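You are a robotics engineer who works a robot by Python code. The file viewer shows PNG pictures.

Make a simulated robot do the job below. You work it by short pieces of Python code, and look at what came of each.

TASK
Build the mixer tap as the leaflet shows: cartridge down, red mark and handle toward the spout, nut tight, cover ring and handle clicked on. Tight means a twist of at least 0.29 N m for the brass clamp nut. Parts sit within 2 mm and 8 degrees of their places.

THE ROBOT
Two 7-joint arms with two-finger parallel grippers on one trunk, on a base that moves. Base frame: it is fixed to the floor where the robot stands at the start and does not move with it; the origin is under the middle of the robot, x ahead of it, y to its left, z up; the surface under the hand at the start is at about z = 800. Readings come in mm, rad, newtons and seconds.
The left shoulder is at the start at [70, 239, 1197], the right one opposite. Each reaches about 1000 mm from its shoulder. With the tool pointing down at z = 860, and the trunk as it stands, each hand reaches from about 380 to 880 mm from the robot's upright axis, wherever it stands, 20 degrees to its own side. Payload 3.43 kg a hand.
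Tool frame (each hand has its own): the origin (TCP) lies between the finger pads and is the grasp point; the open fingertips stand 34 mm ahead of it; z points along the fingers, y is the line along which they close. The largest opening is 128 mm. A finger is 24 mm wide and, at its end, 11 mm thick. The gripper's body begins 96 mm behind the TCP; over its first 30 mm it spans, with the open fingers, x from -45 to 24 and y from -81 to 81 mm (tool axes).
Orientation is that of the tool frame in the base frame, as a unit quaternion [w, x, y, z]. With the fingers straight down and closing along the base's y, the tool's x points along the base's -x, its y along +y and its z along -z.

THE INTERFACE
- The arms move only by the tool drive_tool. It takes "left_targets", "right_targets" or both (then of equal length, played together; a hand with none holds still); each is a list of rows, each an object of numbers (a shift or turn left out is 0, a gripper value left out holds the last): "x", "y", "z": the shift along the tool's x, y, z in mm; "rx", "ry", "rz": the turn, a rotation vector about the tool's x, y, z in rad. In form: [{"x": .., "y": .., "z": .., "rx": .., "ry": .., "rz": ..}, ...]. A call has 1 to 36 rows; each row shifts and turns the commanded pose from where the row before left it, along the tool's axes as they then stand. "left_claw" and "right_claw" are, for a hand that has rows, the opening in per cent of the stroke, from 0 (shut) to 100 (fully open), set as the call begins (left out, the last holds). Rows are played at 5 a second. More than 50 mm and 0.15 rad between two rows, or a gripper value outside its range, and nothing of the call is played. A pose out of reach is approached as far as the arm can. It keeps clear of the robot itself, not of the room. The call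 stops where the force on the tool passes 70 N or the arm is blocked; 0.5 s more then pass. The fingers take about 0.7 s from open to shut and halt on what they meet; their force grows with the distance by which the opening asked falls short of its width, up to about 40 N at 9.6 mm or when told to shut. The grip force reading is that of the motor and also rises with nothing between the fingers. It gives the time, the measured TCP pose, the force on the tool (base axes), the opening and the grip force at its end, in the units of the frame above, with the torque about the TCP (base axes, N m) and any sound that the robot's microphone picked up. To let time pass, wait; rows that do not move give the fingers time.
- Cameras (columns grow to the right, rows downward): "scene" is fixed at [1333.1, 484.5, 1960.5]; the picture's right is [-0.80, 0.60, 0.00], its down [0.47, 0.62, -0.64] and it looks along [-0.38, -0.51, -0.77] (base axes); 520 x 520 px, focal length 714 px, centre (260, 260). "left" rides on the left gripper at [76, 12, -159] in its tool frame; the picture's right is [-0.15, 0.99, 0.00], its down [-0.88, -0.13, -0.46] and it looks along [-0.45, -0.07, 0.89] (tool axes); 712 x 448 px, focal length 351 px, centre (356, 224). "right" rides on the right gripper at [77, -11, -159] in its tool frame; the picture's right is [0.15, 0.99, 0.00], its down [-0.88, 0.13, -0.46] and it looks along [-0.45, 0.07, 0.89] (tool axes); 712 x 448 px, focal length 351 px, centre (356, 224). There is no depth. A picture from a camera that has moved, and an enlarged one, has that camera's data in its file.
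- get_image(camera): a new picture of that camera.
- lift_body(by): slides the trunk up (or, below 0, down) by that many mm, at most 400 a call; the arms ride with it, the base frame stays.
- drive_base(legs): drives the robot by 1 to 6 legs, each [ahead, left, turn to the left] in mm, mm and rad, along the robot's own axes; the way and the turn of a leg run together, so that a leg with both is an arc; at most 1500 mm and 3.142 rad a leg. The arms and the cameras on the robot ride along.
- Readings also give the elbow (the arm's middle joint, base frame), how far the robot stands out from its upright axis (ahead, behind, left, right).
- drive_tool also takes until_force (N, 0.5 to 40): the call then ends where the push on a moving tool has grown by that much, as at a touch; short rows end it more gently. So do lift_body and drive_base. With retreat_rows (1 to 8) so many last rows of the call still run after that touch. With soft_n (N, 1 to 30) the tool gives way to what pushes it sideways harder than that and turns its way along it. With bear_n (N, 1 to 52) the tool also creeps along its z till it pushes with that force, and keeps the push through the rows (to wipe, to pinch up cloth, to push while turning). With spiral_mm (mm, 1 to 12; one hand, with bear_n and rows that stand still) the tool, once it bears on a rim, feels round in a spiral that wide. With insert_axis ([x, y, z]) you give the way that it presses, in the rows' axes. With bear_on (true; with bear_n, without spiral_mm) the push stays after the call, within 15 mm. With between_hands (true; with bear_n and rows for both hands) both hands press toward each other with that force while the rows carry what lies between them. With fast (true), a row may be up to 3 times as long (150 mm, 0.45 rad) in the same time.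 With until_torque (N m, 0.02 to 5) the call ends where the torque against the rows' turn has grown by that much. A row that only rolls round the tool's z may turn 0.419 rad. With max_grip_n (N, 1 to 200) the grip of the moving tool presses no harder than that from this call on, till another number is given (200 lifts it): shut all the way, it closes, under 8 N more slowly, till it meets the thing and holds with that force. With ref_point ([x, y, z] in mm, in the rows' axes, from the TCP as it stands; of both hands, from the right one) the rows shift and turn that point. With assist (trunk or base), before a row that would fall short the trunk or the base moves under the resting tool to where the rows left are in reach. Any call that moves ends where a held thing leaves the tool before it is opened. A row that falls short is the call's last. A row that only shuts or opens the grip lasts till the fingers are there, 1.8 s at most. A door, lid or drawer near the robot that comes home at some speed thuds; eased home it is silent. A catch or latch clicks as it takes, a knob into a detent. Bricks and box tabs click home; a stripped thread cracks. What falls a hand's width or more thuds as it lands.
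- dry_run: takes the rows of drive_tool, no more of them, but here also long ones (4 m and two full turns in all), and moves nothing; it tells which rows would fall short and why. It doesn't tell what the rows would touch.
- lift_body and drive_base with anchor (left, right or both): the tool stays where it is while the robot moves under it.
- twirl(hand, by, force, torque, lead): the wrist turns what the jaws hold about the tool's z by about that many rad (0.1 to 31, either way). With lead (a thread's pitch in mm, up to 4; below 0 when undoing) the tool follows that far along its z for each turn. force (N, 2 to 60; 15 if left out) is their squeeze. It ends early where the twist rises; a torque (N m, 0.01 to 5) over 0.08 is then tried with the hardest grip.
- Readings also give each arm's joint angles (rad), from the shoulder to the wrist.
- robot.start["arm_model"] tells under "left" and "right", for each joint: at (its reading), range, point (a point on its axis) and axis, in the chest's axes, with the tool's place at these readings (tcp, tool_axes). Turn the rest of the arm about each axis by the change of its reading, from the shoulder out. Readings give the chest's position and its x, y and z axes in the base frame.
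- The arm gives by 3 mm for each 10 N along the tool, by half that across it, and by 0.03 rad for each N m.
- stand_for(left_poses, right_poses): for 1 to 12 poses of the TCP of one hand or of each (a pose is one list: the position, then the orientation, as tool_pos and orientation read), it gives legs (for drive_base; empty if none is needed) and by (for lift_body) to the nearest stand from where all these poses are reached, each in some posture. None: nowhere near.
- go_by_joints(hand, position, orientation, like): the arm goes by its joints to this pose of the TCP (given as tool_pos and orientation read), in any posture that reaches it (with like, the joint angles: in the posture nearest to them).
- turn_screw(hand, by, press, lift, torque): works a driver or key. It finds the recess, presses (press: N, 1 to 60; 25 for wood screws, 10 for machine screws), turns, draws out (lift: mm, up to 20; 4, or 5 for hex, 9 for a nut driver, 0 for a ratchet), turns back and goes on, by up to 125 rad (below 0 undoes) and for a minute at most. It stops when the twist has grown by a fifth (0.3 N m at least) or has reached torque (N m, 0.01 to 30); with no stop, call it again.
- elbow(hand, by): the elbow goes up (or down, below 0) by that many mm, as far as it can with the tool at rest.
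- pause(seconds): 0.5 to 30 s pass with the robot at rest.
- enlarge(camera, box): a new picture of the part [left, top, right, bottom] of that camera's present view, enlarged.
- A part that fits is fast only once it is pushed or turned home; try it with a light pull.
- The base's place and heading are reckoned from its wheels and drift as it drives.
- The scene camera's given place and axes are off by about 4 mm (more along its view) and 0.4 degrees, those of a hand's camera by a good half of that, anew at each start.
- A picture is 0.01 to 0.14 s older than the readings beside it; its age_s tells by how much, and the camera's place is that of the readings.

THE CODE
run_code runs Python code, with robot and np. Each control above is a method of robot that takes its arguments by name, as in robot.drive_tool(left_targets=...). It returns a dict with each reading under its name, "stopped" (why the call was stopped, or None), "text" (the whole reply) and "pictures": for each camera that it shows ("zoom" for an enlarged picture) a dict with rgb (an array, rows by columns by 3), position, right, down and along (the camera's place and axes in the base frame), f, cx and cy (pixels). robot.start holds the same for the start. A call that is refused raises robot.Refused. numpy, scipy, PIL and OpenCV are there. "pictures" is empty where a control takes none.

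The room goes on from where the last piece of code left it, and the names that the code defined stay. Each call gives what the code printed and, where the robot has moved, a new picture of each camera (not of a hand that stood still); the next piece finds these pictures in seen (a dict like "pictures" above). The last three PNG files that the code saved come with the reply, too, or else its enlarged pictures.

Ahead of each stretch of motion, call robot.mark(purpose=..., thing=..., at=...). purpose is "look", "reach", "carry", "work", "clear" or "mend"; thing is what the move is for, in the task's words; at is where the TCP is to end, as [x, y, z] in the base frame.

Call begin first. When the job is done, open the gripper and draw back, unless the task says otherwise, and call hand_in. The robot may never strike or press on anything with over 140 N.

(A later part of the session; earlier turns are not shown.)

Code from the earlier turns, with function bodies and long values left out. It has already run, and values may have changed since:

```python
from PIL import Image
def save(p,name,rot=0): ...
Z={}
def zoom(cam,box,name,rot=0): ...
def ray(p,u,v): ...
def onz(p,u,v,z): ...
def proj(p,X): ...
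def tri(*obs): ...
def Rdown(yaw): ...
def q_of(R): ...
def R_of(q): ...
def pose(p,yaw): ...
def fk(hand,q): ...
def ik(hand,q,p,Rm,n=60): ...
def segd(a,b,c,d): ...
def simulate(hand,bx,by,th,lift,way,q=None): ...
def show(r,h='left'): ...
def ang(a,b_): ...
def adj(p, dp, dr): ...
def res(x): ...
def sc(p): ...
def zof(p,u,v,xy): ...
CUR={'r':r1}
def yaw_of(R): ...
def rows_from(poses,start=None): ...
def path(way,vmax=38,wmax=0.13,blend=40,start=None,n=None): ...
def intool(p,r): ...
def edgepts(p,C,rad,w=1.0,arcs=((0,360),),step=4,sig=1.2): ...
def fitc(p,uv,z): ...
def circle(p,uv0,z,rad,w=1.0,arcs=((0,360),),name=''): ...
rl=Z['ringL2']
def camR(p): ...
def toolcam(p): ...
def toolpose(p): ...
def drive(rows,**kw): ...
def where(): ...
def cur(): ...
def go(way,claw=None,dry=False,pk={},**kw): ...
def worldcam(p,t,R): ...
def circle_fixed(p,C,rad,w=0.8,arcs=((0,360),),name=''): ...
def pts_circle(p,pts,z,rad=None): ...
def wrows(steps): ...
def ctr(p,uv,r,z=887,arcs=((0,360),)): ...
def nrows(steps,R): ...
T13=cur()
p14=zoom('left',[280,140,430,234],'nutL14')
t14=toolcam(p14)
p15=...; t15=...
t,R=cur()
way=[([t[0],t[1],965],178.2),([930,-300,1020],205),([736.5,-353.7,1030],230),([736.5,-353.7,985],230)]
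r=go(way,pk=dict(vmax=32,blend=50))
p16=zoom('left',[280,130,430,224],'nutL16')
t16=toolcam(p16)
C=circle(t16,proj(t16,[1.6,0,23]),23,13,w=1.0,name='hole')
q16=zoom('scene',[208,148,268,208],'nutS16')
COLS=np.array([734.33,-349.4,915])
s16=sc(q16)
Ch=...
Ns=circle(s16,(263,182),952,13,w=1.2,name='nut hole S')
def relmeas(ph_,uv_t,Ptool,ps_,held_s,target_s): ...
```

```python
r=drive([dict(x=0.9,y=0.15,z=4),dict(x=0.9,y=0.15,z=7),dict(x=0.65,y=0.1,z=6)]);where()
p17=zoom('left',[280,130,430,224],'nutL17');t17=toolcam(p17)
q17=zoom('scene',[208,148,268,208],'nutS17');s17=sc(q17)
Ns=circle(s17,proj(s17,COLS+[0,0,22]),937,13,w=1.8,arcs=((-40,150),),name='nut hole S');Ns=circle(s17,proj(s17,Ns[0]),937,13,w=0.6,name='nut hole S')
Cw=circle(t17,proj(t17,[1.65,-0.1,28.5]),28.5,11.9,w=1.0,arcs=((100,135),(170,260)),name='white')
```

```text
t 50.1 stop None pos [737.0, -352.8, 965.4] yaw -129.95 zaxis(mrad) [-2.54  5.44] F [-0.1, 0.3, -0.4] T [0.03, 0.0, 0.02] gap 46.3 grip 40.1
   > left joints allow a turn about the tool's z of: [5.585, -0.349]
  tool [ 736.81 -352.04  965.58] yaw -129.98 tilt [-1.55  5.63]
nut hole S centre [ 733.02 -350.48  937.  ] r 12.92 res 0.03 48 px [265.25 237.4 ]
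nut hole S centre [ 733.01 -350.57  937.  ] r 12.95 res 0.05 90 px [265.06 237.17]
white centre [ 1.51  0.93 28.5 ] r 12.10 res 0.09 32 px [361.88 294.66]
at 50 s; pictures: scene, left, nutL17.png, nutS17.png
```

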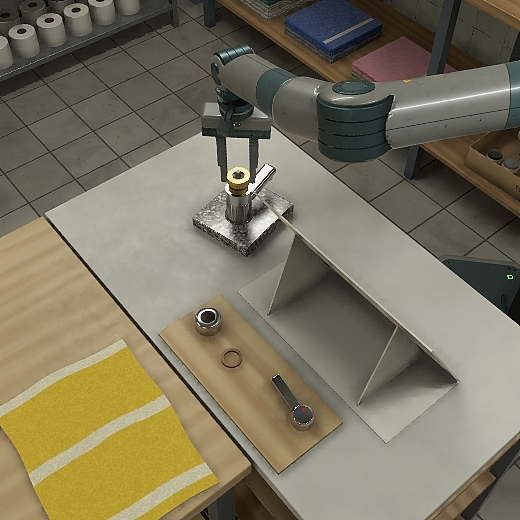

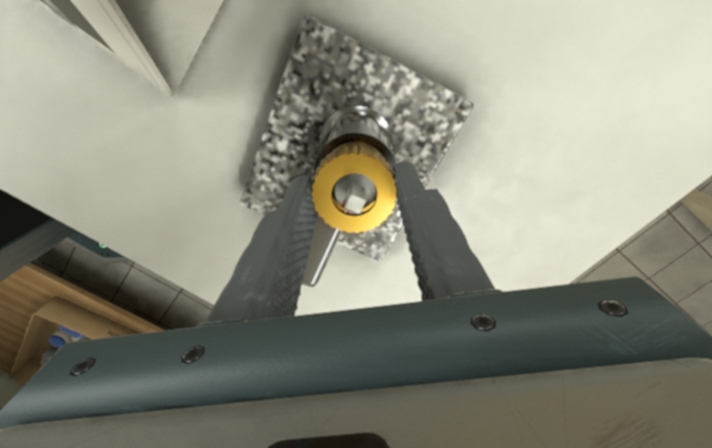

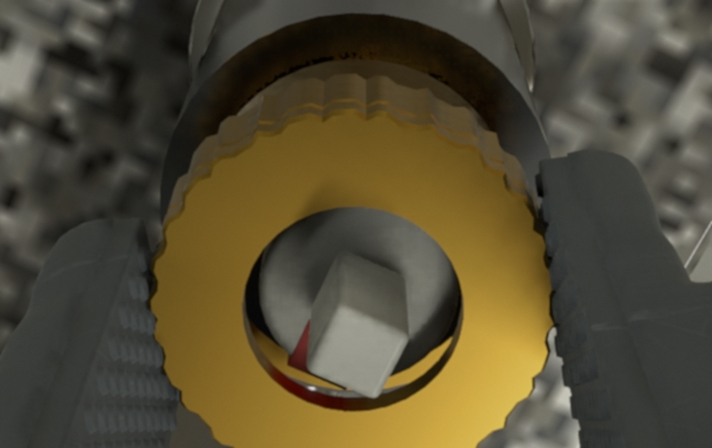

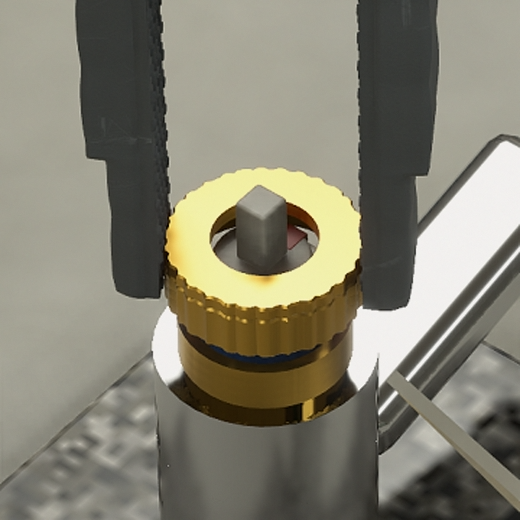

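```python
r=drive([dict(y=0.35,z=1),dict(y=0.2,z=1.5)]+[dict(z=1.6)]*11,until_force=5);where()
p18=zoom('left',[280,130,430,224],'nutL18');t18=toolcam(p18)
q18=zoom('scene',[208,148,268,208],'nutS18');s18=sc(q18)
C=circle(t18,proj(t18,[1.6,0,23]),23,13,w=0.6,arcs=((-100,100),),name='hole')
```

```text
t 52.5 stop stopped in row 10 (left hand): the force on the tool changed by as much as was asked; the commanded pose now lies on the row's line, as far along as the tool got pos [738.8, -353.8, 957.9] yaw -129.95 zaxis(mrad) [-2.54  5.44] F [-0.6, -0.1, -0.4] T [0.0, 0.03, -0.01] gap 46.3 grip 39.6
   > left joints allow a turn about the tool's z of: [5.585, -0.349]
   > stopped in row 10 (left hand): the force on the tool changed by as much as was asked; the commanded pose now lies on the row's line, as far along as the tool got
  tool [ 738.31 -353.44  957.84] yaw -129.98 tilt [-3.08  6.22]
hole centre [ 1.68 -0.13 23.  ] r 13.05 res 0.02 50 px [352.75 312.  ]
at 52 s; pictures: scene, left, nutL18.png, nutS18.png
```

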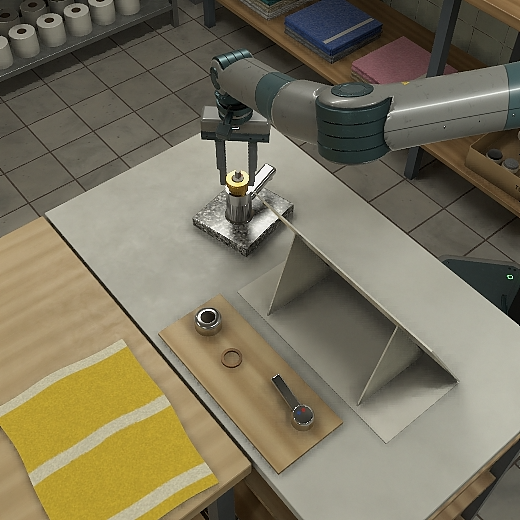

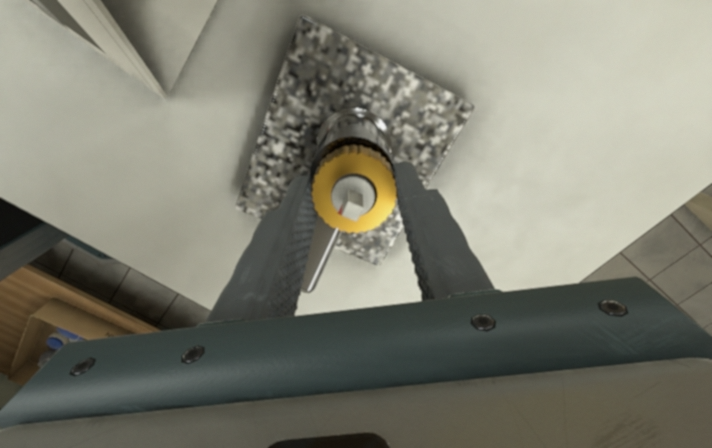

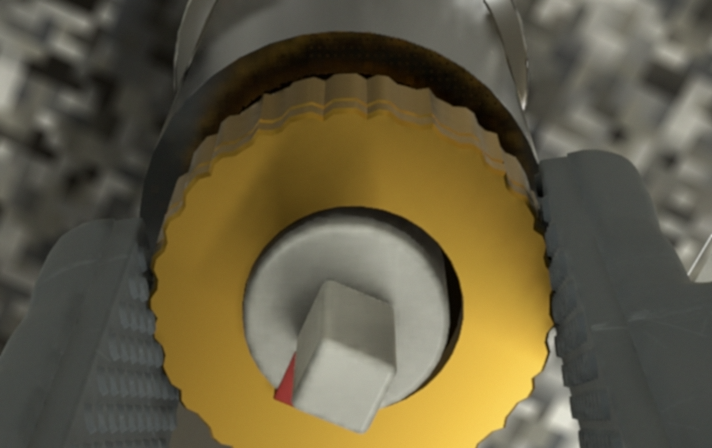

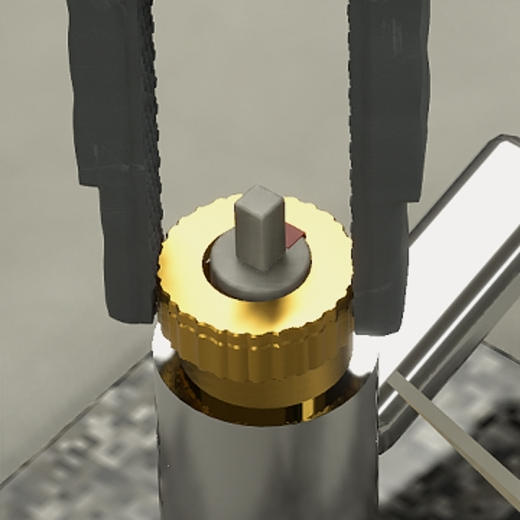

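```python
Ns=circle_fixed(s18,pts_circle(s18,[(203,262),(215,287),(257,301),(295,290),(311,265)],929,13),13,w=0.6,arcs=((-45,135),),name='nut S')
B17=circle(t17,proj(t17,[1.6,0.4,56.5]),56.5,26.8,w=1.2,arcs=((-75,70),),name='body17')
B18=circle(t18,proj(t18,[1.6,-1.4,48.5]),48.5,26.8,w=1.2,arcs=((-75,70),),name='body18')
B16=circle(t16,proj(t16,[4,0.3,73]),73,26.8,w=1.2,arcs=((-85,-30),(40,85)),name='body16')
print('stem',onz(t17,359,350,11.5),onz(t18,343,385,3.5),onz(t16,354,279,28))
Cw=circle(t18,proj(t18,[1.65,-0.9,21]),21,11.9,w=0.6,arcs=((85,135),(215,265)),name='white')
d=(COLS-Ns);print(d,Rdown(230).inv().apply(d))
```

```text
nut S [ 734.89 -351.33  929.  ] res 0.07 60
body17 centre [ 2.23  0.54 56.5 ] r 26.88 res 0.03 37 px [358.28 213.15]
body18 centre [ 2.08 -1.36 48.5 ] r 26.86 res 0.02 37 px [344.06 236.29]
body16 centre [ 4.38  0.37 73.  ] r 26.95 res 0.04 25 px [355.14 161.36]
stem [ 1.74  0.64 11.5 ] [ 1.4  -1.14  3.5 ] [ 3.85  0.32 28.  ]
white centre [ 1.53 -0.94 21.  ] r 12.14 res 0.03 26 px [346.05 320.64]
[ -0.56   1.93 -14.  ] [ 1.12 -1.66 14.  ]
at 52 s; pictures: none, as the robot has not moved
```

```python
r=drive([dict(x=0.25,y=-0.7),dict(x=0.25,y=-0.7),{},{},{}],bear_n=4);where()
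p19=zoom('left',[280,130,430,224],'nutL19');t19=toolcam(p19)
q19=zoom('scene',[208,148,268,208],'nutS19');s19=sc(q19)
C=circle(t19,proj(t19,[1.6,0,23]),23,13,w=0.6,arcs=((-80,80),),name='hole')
```

```text
t 53.6 stop None pos [738.7, -353.5, 957.9] yaw -129.95 zaxis(mrad) [-1.69  3.62] F [0.2, -2.3, 4.0] T [0.05, 0.02, -0.02] gap 46.3 grip 39.2
   > left joints allow a turn about the tool's z of: [5.585, -0.349]
  tool [ 738.73 -352.98  958.3 ] yaw -129.98 tilt [-0.96  4.1 ]
hole centre [ 1.7 -0.1 23. ] r 13.02 res 0.01 40 px [353.   311.81]
at 54 s; pictures: scene, nutL19.png, nutS19.png
```

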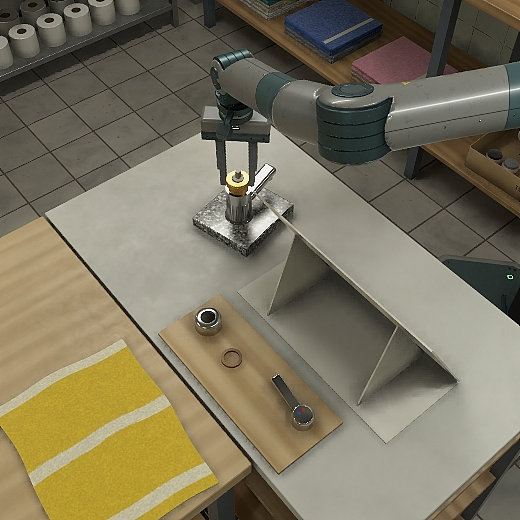

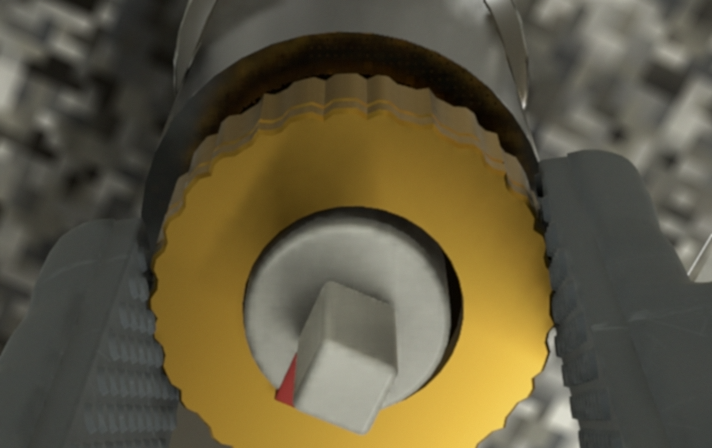

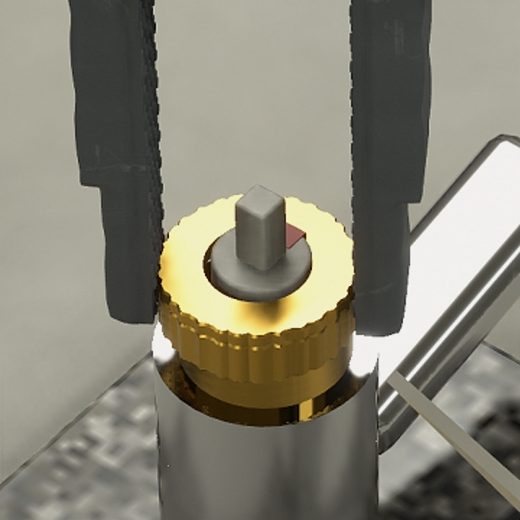

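```python
def nutoff(zb=49.0):
    p=zoom('left',[280,130,430,224],'nutL');tt=toolcam(p)
    B=circle(tt,proj(tt,[1.9,-0.3,zb]),zb,26.87,w=1.6,arcs=((-75,70),),name='body')
    B=circle_fixed(tt,B[0],26.87,w=0.6,arcs=((-75,70),),name='body')
    q=zoom('scene',[208,148,268,208],'nutS')
    return B[:2]-[1.68,-0.1]
r=drive([dict(z=-2.2),{}]);where();print(nutoff(49.5))
```

```text
t 54.2 stop None pos [737.3, -354.5, 958.1] yaw -129.95 zaxis(mrad) [-1.69  3.62] F [-0.4, -2.8, -0.8] T [-0.13, 0.0, 0.05] gap 46.3 grip 39.5
   > left joints allow a turn about the tool's z of: [5.585, -0.349]
  tool [ 737.91 -353.3   958.35] yaw -129.97 tilt [-1.48  3.71]
body centre [ 1.59 -0.83 49.5 ] r 26.99 res 0.03 37 px [348.61 236.6 ]
body [ 1.74 -0.84 49.5 ] res 0.04 49
[ 0.06 -0.74]
at 54 s; pictures: scene, nutL.png, nutS.png
```

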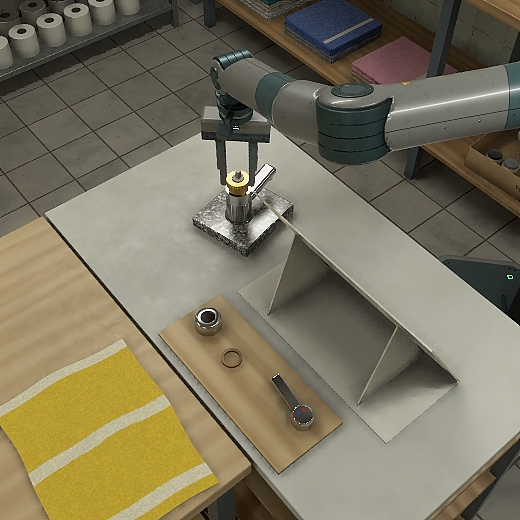

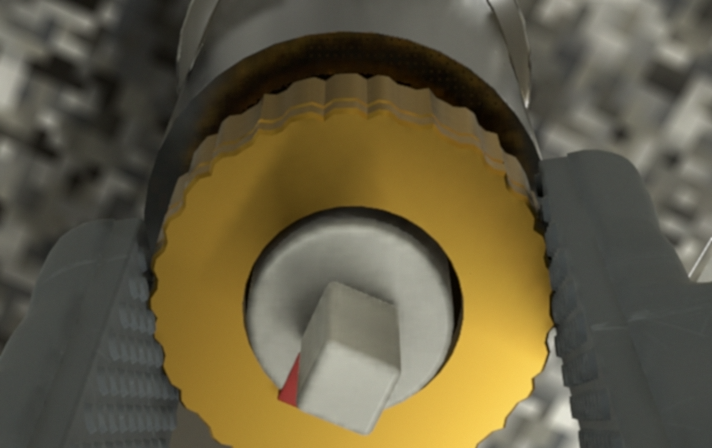

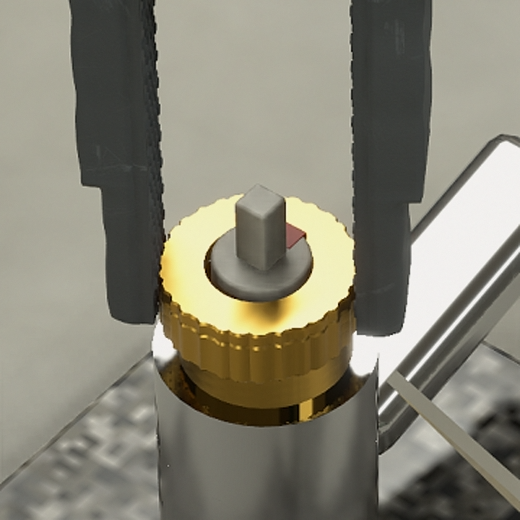

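```python
r=drive([dict(z=-1.3),{},{}]);where();print(nutoff(50.5))
```

```text
t 55.1 stop None pos [738.1, -352.5, 958.6] yaw -129.95 zaxis(mrad) [-2.54  5.44] F [-0.4, -0.1, -0.3] T [-0.02, -0.02, -0.01] gap 46.0 grip 39.6
   > left joints allow a turn about the tool's z of: [5.585, -0.349]
  tool [ 738.03 -351.74  959.53] yaw -130.00 tilt [-1.9   5.13]
body centre [ 0.82 -0.38 50.5 ] r 26.89 res 0.03 37 px [352.93 239.02]
body [ 0.85 -0.38 50.5 ] res 0.03 49
[-0.83 -0.28]
at 55 s; pictures: scene, nutL.png, nutS.png
```

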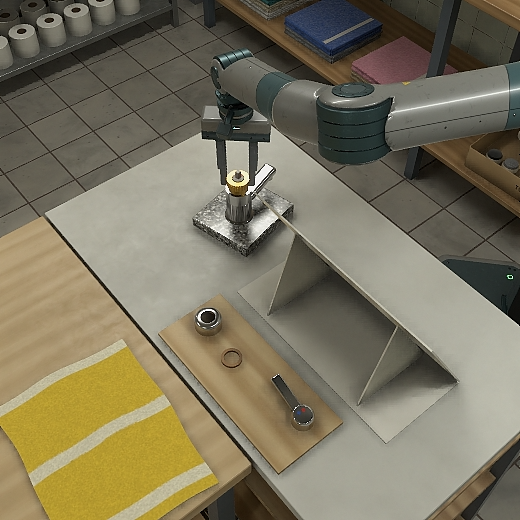

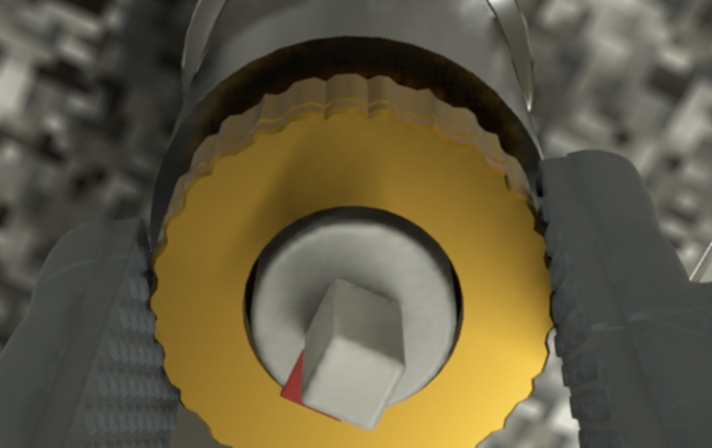

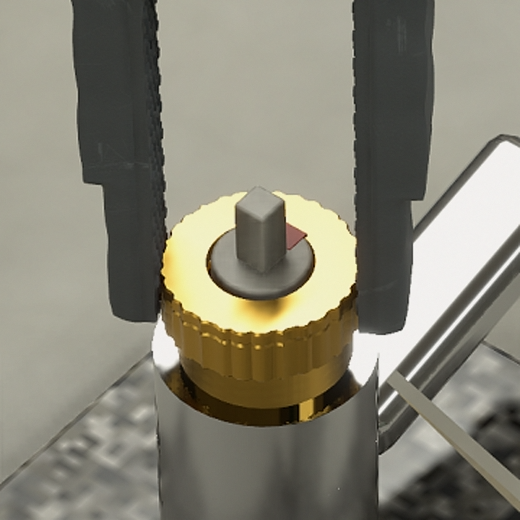

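```python
sb=sc(Z['body0'])
Bs=circle(sb,proj(sb,COLS-[0,0,11.5]),903.5,27,w=1.2,arcs=((-30,140),),name='shoulder S');BS=zof(sb,*proj(sb,Bs[0]),COLS);print(BS)
s=sc(Z['nutS']);tt=toolcam(Z['nutL'])
Ns=circle_fixed(s,pts_circle(s,[(206,262),(218,286),(260,300),(298,288),(315,262)],930,13),13,w=0.5,arcs=((-60,150),),name='nut S')
relmeas(Z['nutL'],proj(tt,[0.85,-0.38,50.5]),[1.68,-0.1,23],s,Ns,BS)
Ns=circle_fixed(s17,[733.01,-350.57,937],13,w=0.5)
relmeas(p17,proj(t17,[2.23,0.54,56.5]),[1.68,-0.1,23],s17,Ns,BS)
relmeas(p18,proj(t18,[2.08,-1.36,48.5]),[1.68,-0.1,23],s18,[734.89,-351.33,929],BS)
```

```text
shoulder S centre [ 734.63 -348.95  903.5 ] r 26.98 res 0.05 43 px [267.78 229.06]
[ 734.25 -349.35  902.94]
nut S [ 734.45 -350.34  930.  ] res 0.08 70
scene shift [ 2.07 -3.82  2.12] target [ 737.78 -350.87  907.72] [0.04, 0.04] rel [ -1.21  -0.6  -28.82] tool [-1.31 -0.4  28.81]
 [ 733.   -350.56  937.  ] res 0.09 120
scene shift [ 5.16 -1.13 -2.01] target [ 739.17 -350.62  900.66] [0.02, 0.02] rel [  0.18  -0.35 -35.87] tool [-0.25  0.54 35.87]
scene shift [ 1.19 -3.5   2.35] target [ 737.7  -349.38  909.33] [0.06, 0.06] rel [ -1.29   0.88 -27.2 ] tool [-0.23 -1.43 27.21]
at 55 s; pictures: none, as the robot has not moved
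```

```python
r=drive([dict(x=-1.0,y=-0.35),{}]+[dict(z=1.0)]*10,until_force=4);where();print(nutoff(49))
```

```text
t 57.3 stop stopped in row 9 (left hand): the force on the tool changed by as much as was asked; the commanded pose now lies on the row's line, as far along as the tool got pos [736.8, -352.3, 954.4] yaw -130.10 zaxis(mrad) [0.13 4.47] F [-0.9, -1.4, -1.1] T [-0.09, -0.07, -0.02] gap 46.0 grip 39.5
   > left joints allow a turn about the tool's z of: [5.585, -0.349]
   > stopped in row 9 (left hand): the force on the tool changed by as much as was asked; the commanded pose now lies on the row's line, as far along as the tool got
  tool [ 736.16 -352.44  954.33] yaw -130.07 tilt [0.52 3.39]
body centre [ 0.94 -0.13 49.  ] r 27.39 res 0.03 37 px [354.58 241.77]
body [ 1.52 -0.02 49.  ] res 0.09 49
[-0.16  0.08]
at 57 s; pictures: scene, left, nutL.png, nutS.png
```

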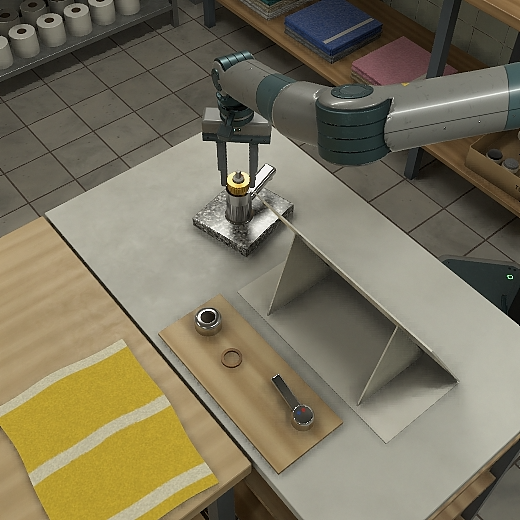

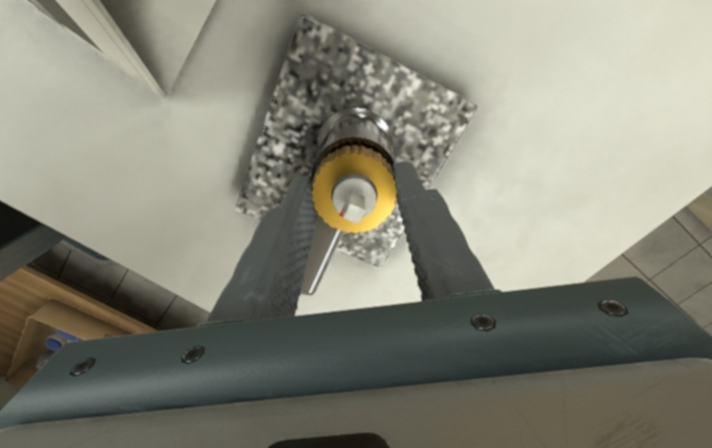

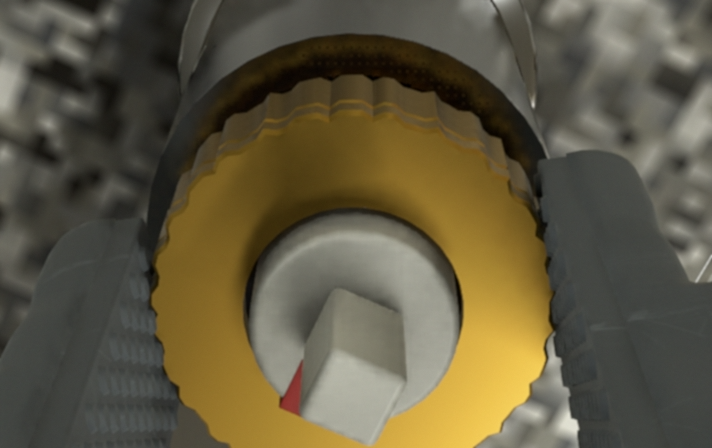

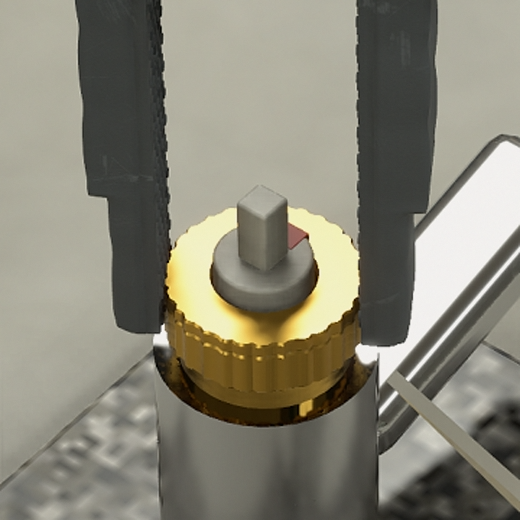

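```python
p20=zoom('left',[280,140,430,234],'nutL20');t20=toolcam(p20)
for nm,tt in(('before',t15),('now',t20)):
    print(nm)
    circle(tt,proj(tt,[1.5,0,23]),23,23.3,w=0.9,arcs=((115,245),),name=' far top')
a_=np.hstack([p15['rgb'][:,:356],p20['rgb'][:,356:]]);Image.fromarray(a_).save('cmp.png')
q=zoom('scene',[222,166,254,198],'nutS20')
```

```text
before
 far top centre [ 1.36  0.06 23.  ] r 23.19 res 0.20 33 px [354.79 266.76]
now
 far top centre [ 1.51 -0.12 23.  ] r 23.23 res 0.14 33 px [353.03 265.86]
at 57 s; pictures: nutL20.png, cmp.png, nutS20.png
```

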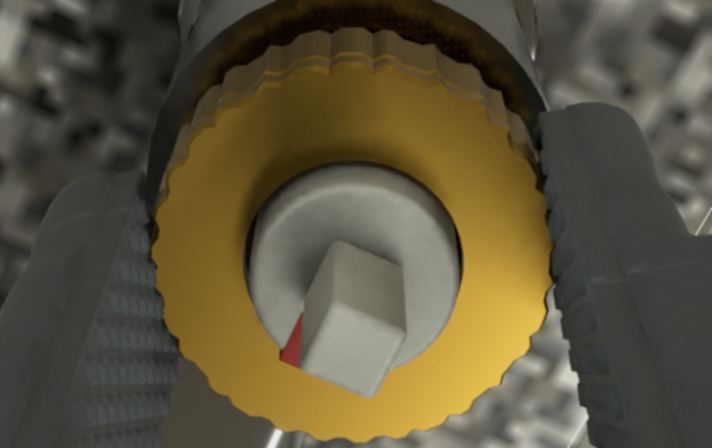

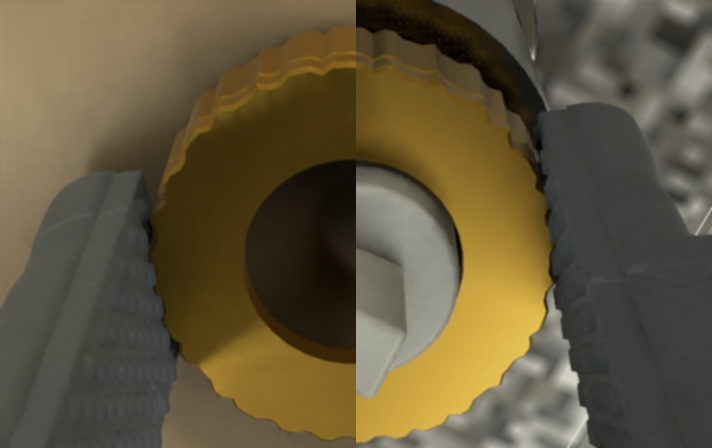

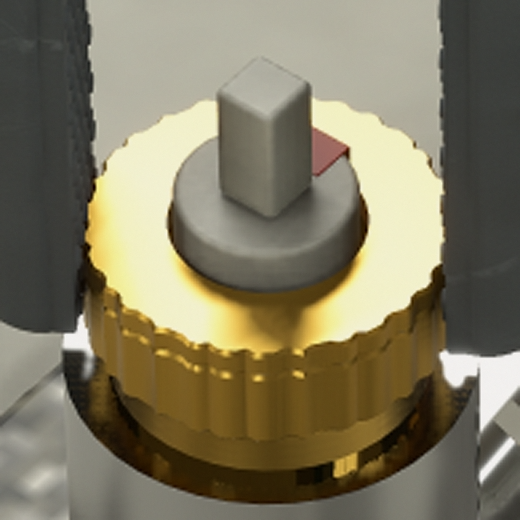

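```python
robot.mark(purpose='work',thing='brass clamp nut',at=[736.5,-352.5,949])
r=drive([dict(x=-0.2,rz=0.06),dict(rz=0.12),dict(rz=0.18)]+[dict(rz=0.25)]*14+[dict(rz=0.14)],bear_n=4,until_torque=0.15,max_grip_n=18);where()
p=zoom('left',[280,130,430,224],'nutL21');q=zoom('scene',[222,166,254,198],'nutS21')
```

```text
t 61.5 stop None pos [736.2, -352.3, 953.7] yaw 0.69 zaxis(mrad) [-0.02  4.  ] F [-0.2, -0.4, 2.2] T [-0.02, -0.01, 0.05] gap 46.4 grip 16.3
   > left joints allow a turn about the tool's z of: [1.571, -4.363]
  tool [ 736.   -352.59  953.34] yaw 0.66 tilt [0.02 3.93]
at 62 s; pictures: scene, left, nutL21.png, nutS21.png
```

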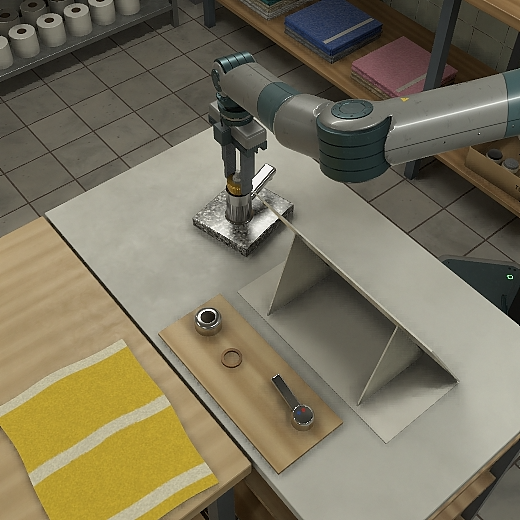

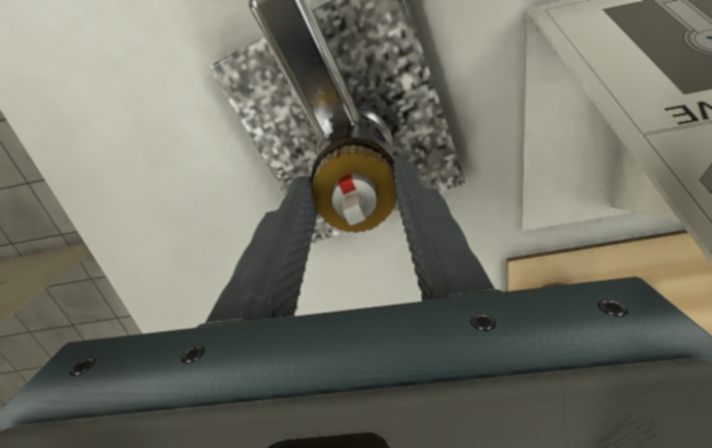

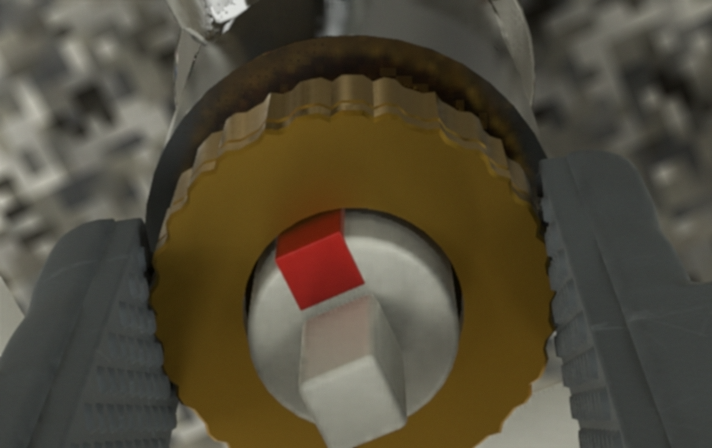

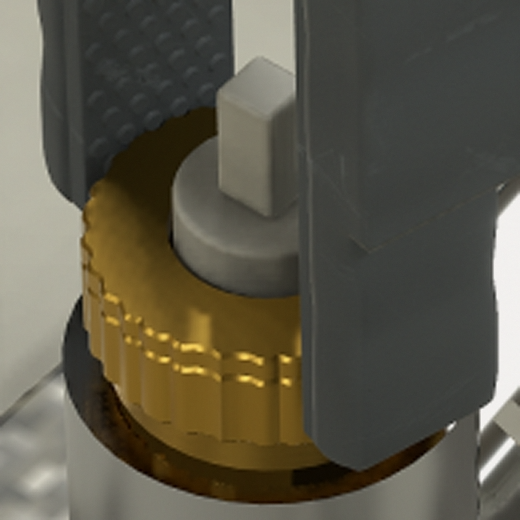

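```python
r=drive([dict(rz=0.12),dict(rz=0.25),dict(rz=0.25),dict(rz=0.25),dict(rz=0.25),dict(rz=0.12)],bear_n=3,until_torque=0.15,max_grip_n=200)
r=robot.twirl(hand='left',by=16,force=15,torque=0.4,lead=1.7);CUR['r']=r;print(r['text']);where()
p=zoom('left',[280,130,430,224],'nutL22');q=zoom('scene',[222,166,254,198],'nutS22')
```

```text
t 63.4 stop None pos [736.1, -352.3, 953.4] yaw -70.37 zaxis(mrad) [2.31 3.27] F [0.2, -0.1, 2.5] T [0.0, 0.04, 0.05] gap 45.8 grip 39.5
   > left joints allow a turn about the tool's z of: [0.349, -5.585]
clock: 116.0
left_tool_pos: [736.6, -352.4, 948.9]
left_orientation: [-0.002, 0.726, -0.688, -0.003]
left_ft_force: [-0.1, 0.1, -0.8]
left_mean force: [0.15, -0.08, 0.1]
left_wrist_torque: [-0.04, -0.01, 0.02]
left_finger_gap: 70.4
left_grasp_force: 0.1
left_joint angles: [1.293, 0.529, -1.428, 1.468, -1.808, 1.55, 0.178]
left_elbow: [746.4, -13.7, 1201.6]
right_tool_pos: [209.1, -584.2, 1241.1]
right_orientation: [-0.001, 0.377, 0.926, 0.001]
right_ft_force: [-0.1, 0.6, 0.2]
right_mean force: [0.05, 0.0, -0.11]
right_wrist_torque: [-0.02, 0.01, 0.0]
right_finger_gap: 128.0
right_grasp_force: 0.1
right_joint angles: [-0.342, 2.281, 0.452, 2.124, -0.981, 1.248, -2.4]
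right_elbow: [-121.3, -544.8, 1569.2]
trunk travel left (down, up): [-785.0, 155.0]
robot x, y, heading: [130.5, -9.6, -0.774]
stands out: [746.0, 299.0, 506.0, 644.0]
chest position: [132.3, -13.4, 1304.0]
chest axes: [[0.715, -0.6991, -0.0038], [0.6991, 0.715, 0.0007], [0.0023, -0.0031, 1.0]]
fingers rolled: 16.005
strokes: 7
  tool [ 736.86 -352.32  949.19] yaw 93.01 tilt [-1.79  7.25]
at 116 s; pictures: scene, left, nutL22.png, nutS22.png
```

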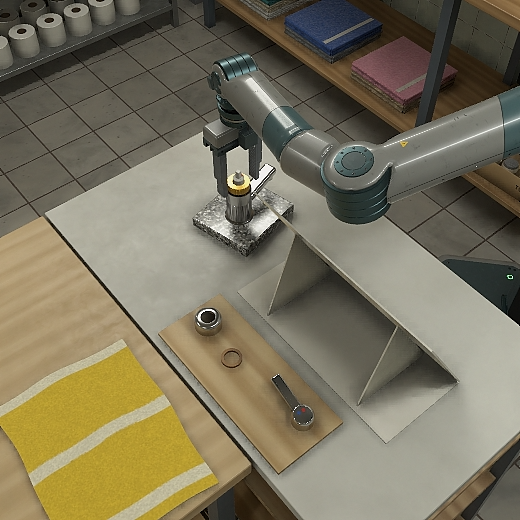

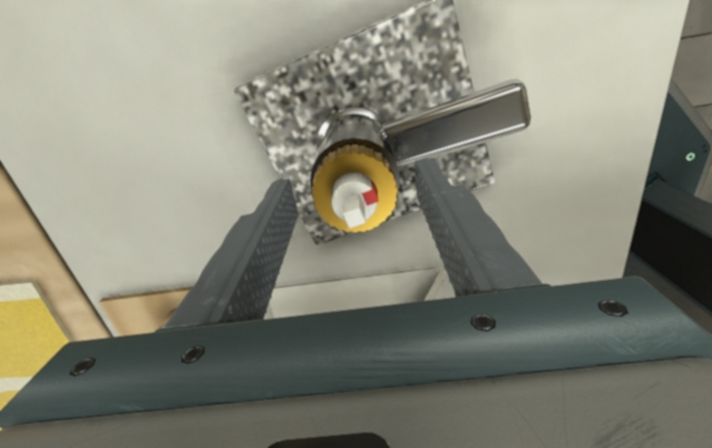

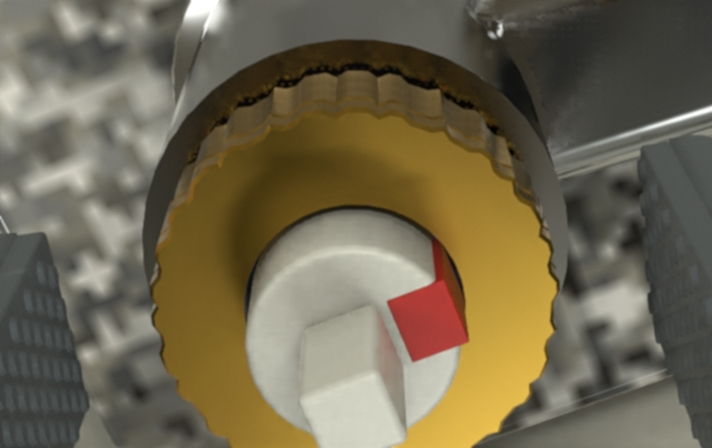

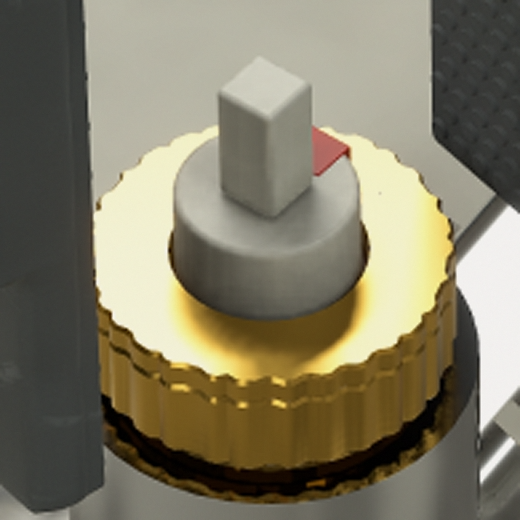

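```python
r=robot.elbow(hand='left',by=100);CUR['r']=r;show(r);print(r['left_elbow'],r['left_joint angles']);where()
r=robot.twirl(hand='left',by=7,force=15,torque=0.4,lead=1.5);CUR['r']=r;print(r['text']);where()
p=zoom('left',[280,130,430,224],'nutL23');q=zoom('scene',[222,166,254,198],'nutS23')
```

```text
t 117.5 stop None pos [737.7, -353.5, 949.1] yaw 93.08 zaxis(mrad) [-1.6   7.03] F [0.3, -0.2, 0.3] T [0.02, 0.01, 0.02] gap 70.4 grip 0.1
[752.4, -34.2, 1298.5] [1.587, 0.503, -1.922, 1.468, -1.518, 1.236, 0.209]
  tool [ 737.31 -353.62  949.09] yaw 93.03 tilt [-1.94  6.56]
clock: 143.4
left_tool_pos: [736.6, -352.4, 948.6]
left_orientation: [-0.003, 0.759, -0.651, -0.002]
left_ft_force: [-0.2, 0.9, 0.2]
left_mean force: [0.23, 0.15, -0.31]
left_wrist_torque: [0.0, 0.02, 0.02]
left_finger_gap: 70.1
left_grasp_force: 0.1
left_joint angles: [1.464, 0.531, -1.709, 1.47, -1.648, 1.375, 0.309]
left_elbow: [753.1, -18.3, 1257.3]
right_tool_pos: [209.2, -584.2, 1241.0]
right_orientation: [-0.001, 0.377, 0.926, 0.001]
right_ft_force: [-0.5, 0.1, 0.1]
right_mean force: [0.03, 0.03, 0.18]
right_wrist_torque: [0.02, -0.01, -0.01]
right_finger_gap: 128.0
right_grasp_force: 0.0
right_joint angles: [-0.339, 2.281, 0.454, 2.122, -0.977, 1.253, -2.403]
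right_elbow: [-121.9, -540.5, 1568.2]
trunk travel left (down, up): [-783.0, 157.0]
robot x, y, heading: [130.6, -9.6, -0.774]
stands out: [752.0, 299.0, 506.0, 644.0]
chest position: [133.0, -14.4, 1301.7]
chest axes: [[0.715, -0.6991, -0.0038], [0.6991, 0.715, 0.0006], [0.0023, -0.0031, 1.0]]
fingers rolled: 4.049
strokes: 5
stopped: the twist at the wrist rose to the torque asked for
  tool [ 736.65 -352.93  948.84] yaw 98.80 tilt [-0.32  7.18]
at 143 s; pictures: scene, left, nutL23.png, nutS23.png
```

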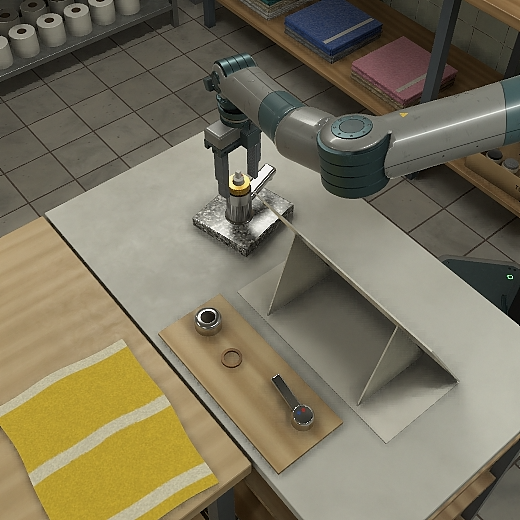

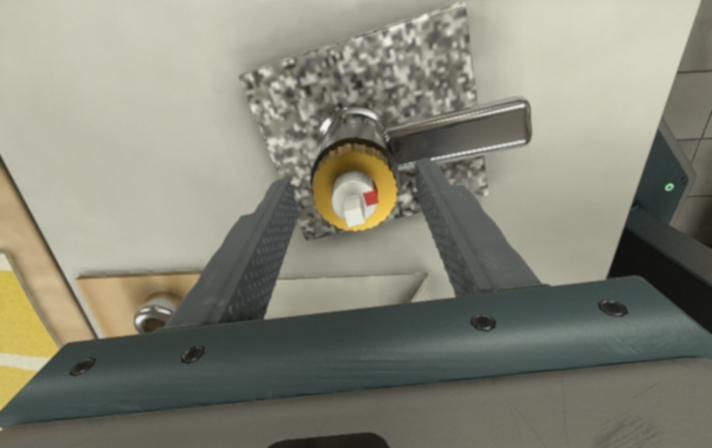

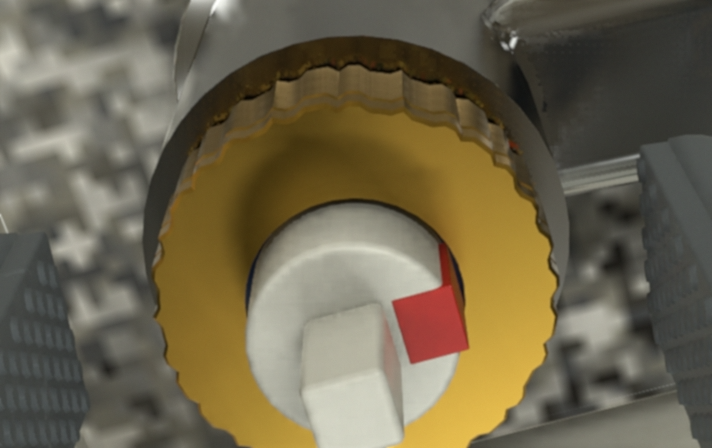

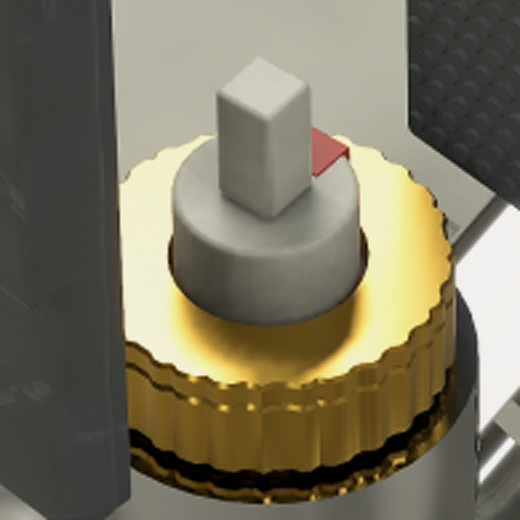

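```python
simulate('left',130.5,-9.6,-44.35,106,[('up',[737,-353,1020],98),('c',[920,-300,1020],98),('ru',[942,-165,950],98),('ring',[942,-165,846],98),('han',[921,104,848],95)],q=r['left_joint angles'])
simulate('left',130.5,-9.6,-44.35,106,[('up',[737,-353,1020],98),('c',[920,-300,1020],98),('ru',[942,-165,950],98),('ring',[942,-165,846],98),('han',[921,104,848],95)],q=[1.72,0.46,-2.15,1.468,-1.38,1.11,0.3])
r3_=Z['ringL3']
A_=circle(r3_,(201,196),834,14.5,name='L3')[0];print(tri((r3_,*proj(r3_,A_)),(rl,207.37,182.56)))
q=sc(zoom('scene',[183,295,235,347],'ring1'));Cs=circle(q,(249,218),834,14.4,name='S now')[0]
o=q['position'];dirv=(o-Cs)[:2];dirv/=np.linalg.norm(dirv);print('bottom',zof(q,256,415,Cs[:2]+dirv*27))
```

```text
start [ 735.92 -350.38  953.41] 98.73452388832717
up       [ 1.55  0.54 -1.67  1.49 -1.58  1.46  0.29] err 0.000 elb [ 756.  -17. 1293.] clear fore 212 hand 142
c        [ 1.54  0.57 -1.66  0.98 -1.53  1.47 -0.26] err 0.000 elb [ 761.   -3. 1288.] clear fore 210 hand 137
ru       [ 1.44  0.86 -1.68  1.22 -1.58  1.35 -0.29] err 0.000 elb [ 775.  119. 1260.] clear fore 168 hand 140
ring     [ 1.29  0.79 -1.7   1.07 -1.59  1.19 -0.35] err 0.000 elb [ 766.   95. 1208.] clear fore 97 hand 140
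han      [ 1.22  1.33 -1.74  1.47 -1.61  1.06 -0.55] err 0.000 elb [ 721.  319. 1251.] clear fore 98 hand 130
start [ 745.97 -341.07  957.39] 99.9063536588775
up       [ 1.8   0.47 -2.1   1.49 -1.31  1.18  0.26] err 0.000 elb [ 743.  -37. 1377.] clear fore 233 hand 142
c        [ 1.7   0.53 -2.07  0.98 -1.23  1.29 -0.29] err 0.000 elb [ 755.  -16. 1338.] clear fore 224 hand 137
ru       [ 1.67  0.81 -2.13  1.22 -1.32  1.15 -0.32] err 0.000 elb [ 776.   99. 1317.] clear fore 183 hand 140
ring     [ 1.48  0.74 -2.12  1.07 -1.31  1.01 -0.38] err 0.000 elb [ 772.   71. 1255.] clear fore 114 hand 140
han      [ 1.58  1.29 -2.23  1.47 -1.49  0.93 -0.55] err 0.000 elb [ 733.  302. 1284.] clear fore 108 hand 130
L3 centre [ 942.87 -165.67  834.  ] r 14.60 res 0.02 90 px [200.89 199.67]
(array([ 943.88, -165.33,  838.23]), [0.2, 0.2])
S now centre [ 941.53 -158.09  834.  ] r 14.38 res 0.03 90 px [249.08 218.79]
bottom [ 956.53 -135.51  807.77]
at 143 s; pictures: ring1.png
```

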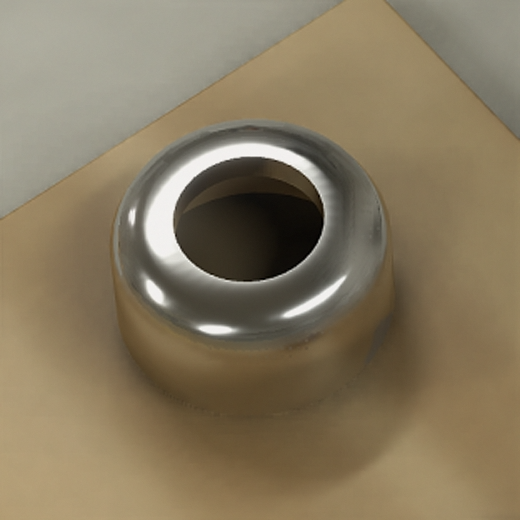

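```python
t,R=cur()
way=[([t[0],t[1],1035],98.5),([925,-305,1015],97),([942.5,-164.5,960],96),([942.5,-164.5,886],96)]
go(way,dry=True)
robot.mark(purpose='reach',thing='cover ring',at=[942.5,-164.5,848])
r=go(way,claw=62,pk=dict(vmax=32,blend=38))
T24=cur();p24=zoom('left',[275,120,435,221],'ringL24');t24=toolcam(p24);w24=worldcam(p24,*T24)
```

```text
15 every row is in reach
t 147.9 stop None pos [943.4, -162.9, 886.7] yaw 96.00 zaxis(mrad) [ 1.49 -1.34] F [-0.4, 0.2, -0.7] T [0.01, -0.01, -0.02] gap 78.9 grip 0.1
   > left joints allow a turn about the tool's z of: [2.618, -3.316]
  rows 17 elbow [772.2, 114.6, 1229.4] [1.344, 0.84, -1.681, 1.171, -1.607, 1.251, -0.346]
  tool [ 943.34 -162.39  886.54] yaw 95.99 tilt [ 1.03 -0.94]
at 148 s; pictures: scene, left, ringL24.png
```

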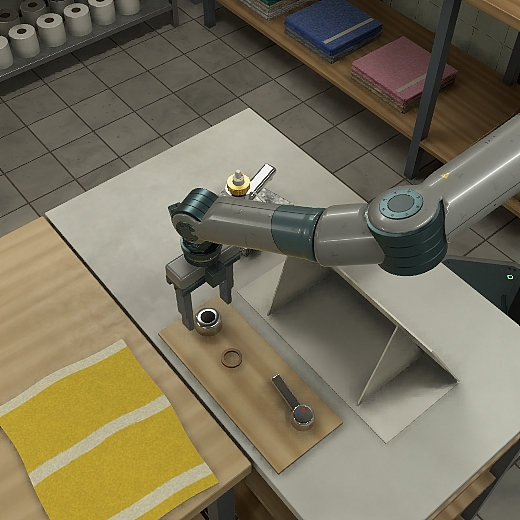

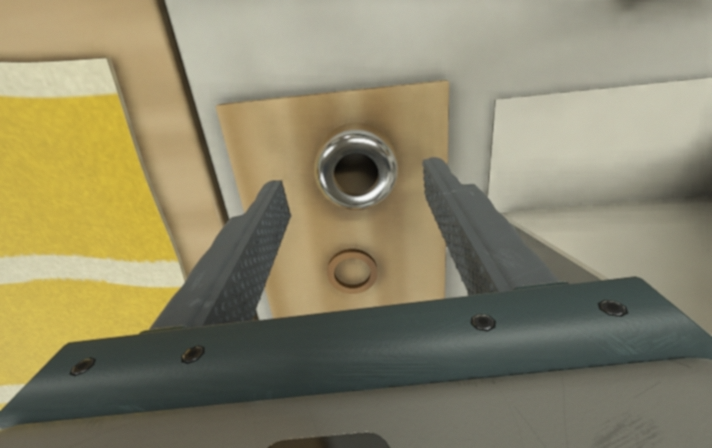

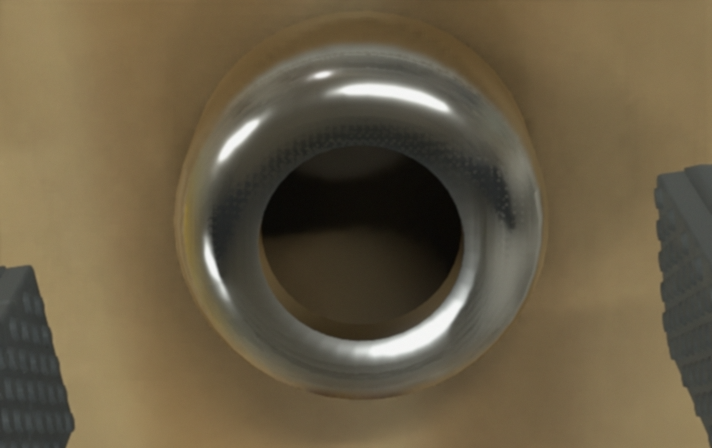

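```python
C=circle(t24,(361,243),51,14.5,w=1.0,name='hole')
zt=(51+159.18)*14.5/C[1]-159.18;print('top z',zt)
dx,dy=C[0][0]-1.5,C[0][1]
n=8
r=drive([dict(x=float(dx/n),y=float(dy/n),z=38.5/n)]*n,until_force=5);where()
p25=zoom('left',[270,140,440,247],'ringL25');t25=toolcam(p25)
C=circle(t25,proj(t25,[1.5,0,12.5]),12.5,14.5,w=2.0,name='hole');C=circle(t25,proj(t25,C[0]),12.5,C[1],w=0.5,name='hole')
if r['stopped'] is None and abs(C[0][0]-1.5)<2 and abs(C[0][1])<1.5 and abs(C[1]-14.5)<0.3:
    r=drive([{},{}],left_claw=0);where()
    p26=zoom('left',[270,140,440,247],'ringL26');t26=toolcam(p26)
    C=circle(t26,proj(t26,[C[0][0],0,12.5]),12.5,14.5,w=1.0,name='hole');RH=C[0]
q=zoom('scene',[178,285,243,350],'ringS26')
```

```text
hole centre [ 3.49  1.24 51.  ] r 14.53 res 0.03 90 px [361.64 246.37]
top z 50.582115798312884
t 150.2 stop None pos [940.4, -165.6, 847.6] yaw 96.00 zaxis(mrad) [ 1.49 -1.34] F [0.7, 0.3, 0.5] T [0.02, 0.01, 0.02] gap 78.9 grip 0.0
   > left joints allow a turn about the tool's z of: [2.618, -3.316]
  tool [ 940.9  -166.15  847.79] yaw 96.00 tilt [ 0.9  -0.95]
hole centre [-0.63 -1.7  12.5 ] r 14.46 res 0.03 79 px [343.36 282.09]
hole centre [-0.63 -1.73 12.5 ] r 14.47 res 0.02 90 px [343.12 282.17]
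at 150 s; pictures: scene, left, ringL25.png, ringS26.png
```

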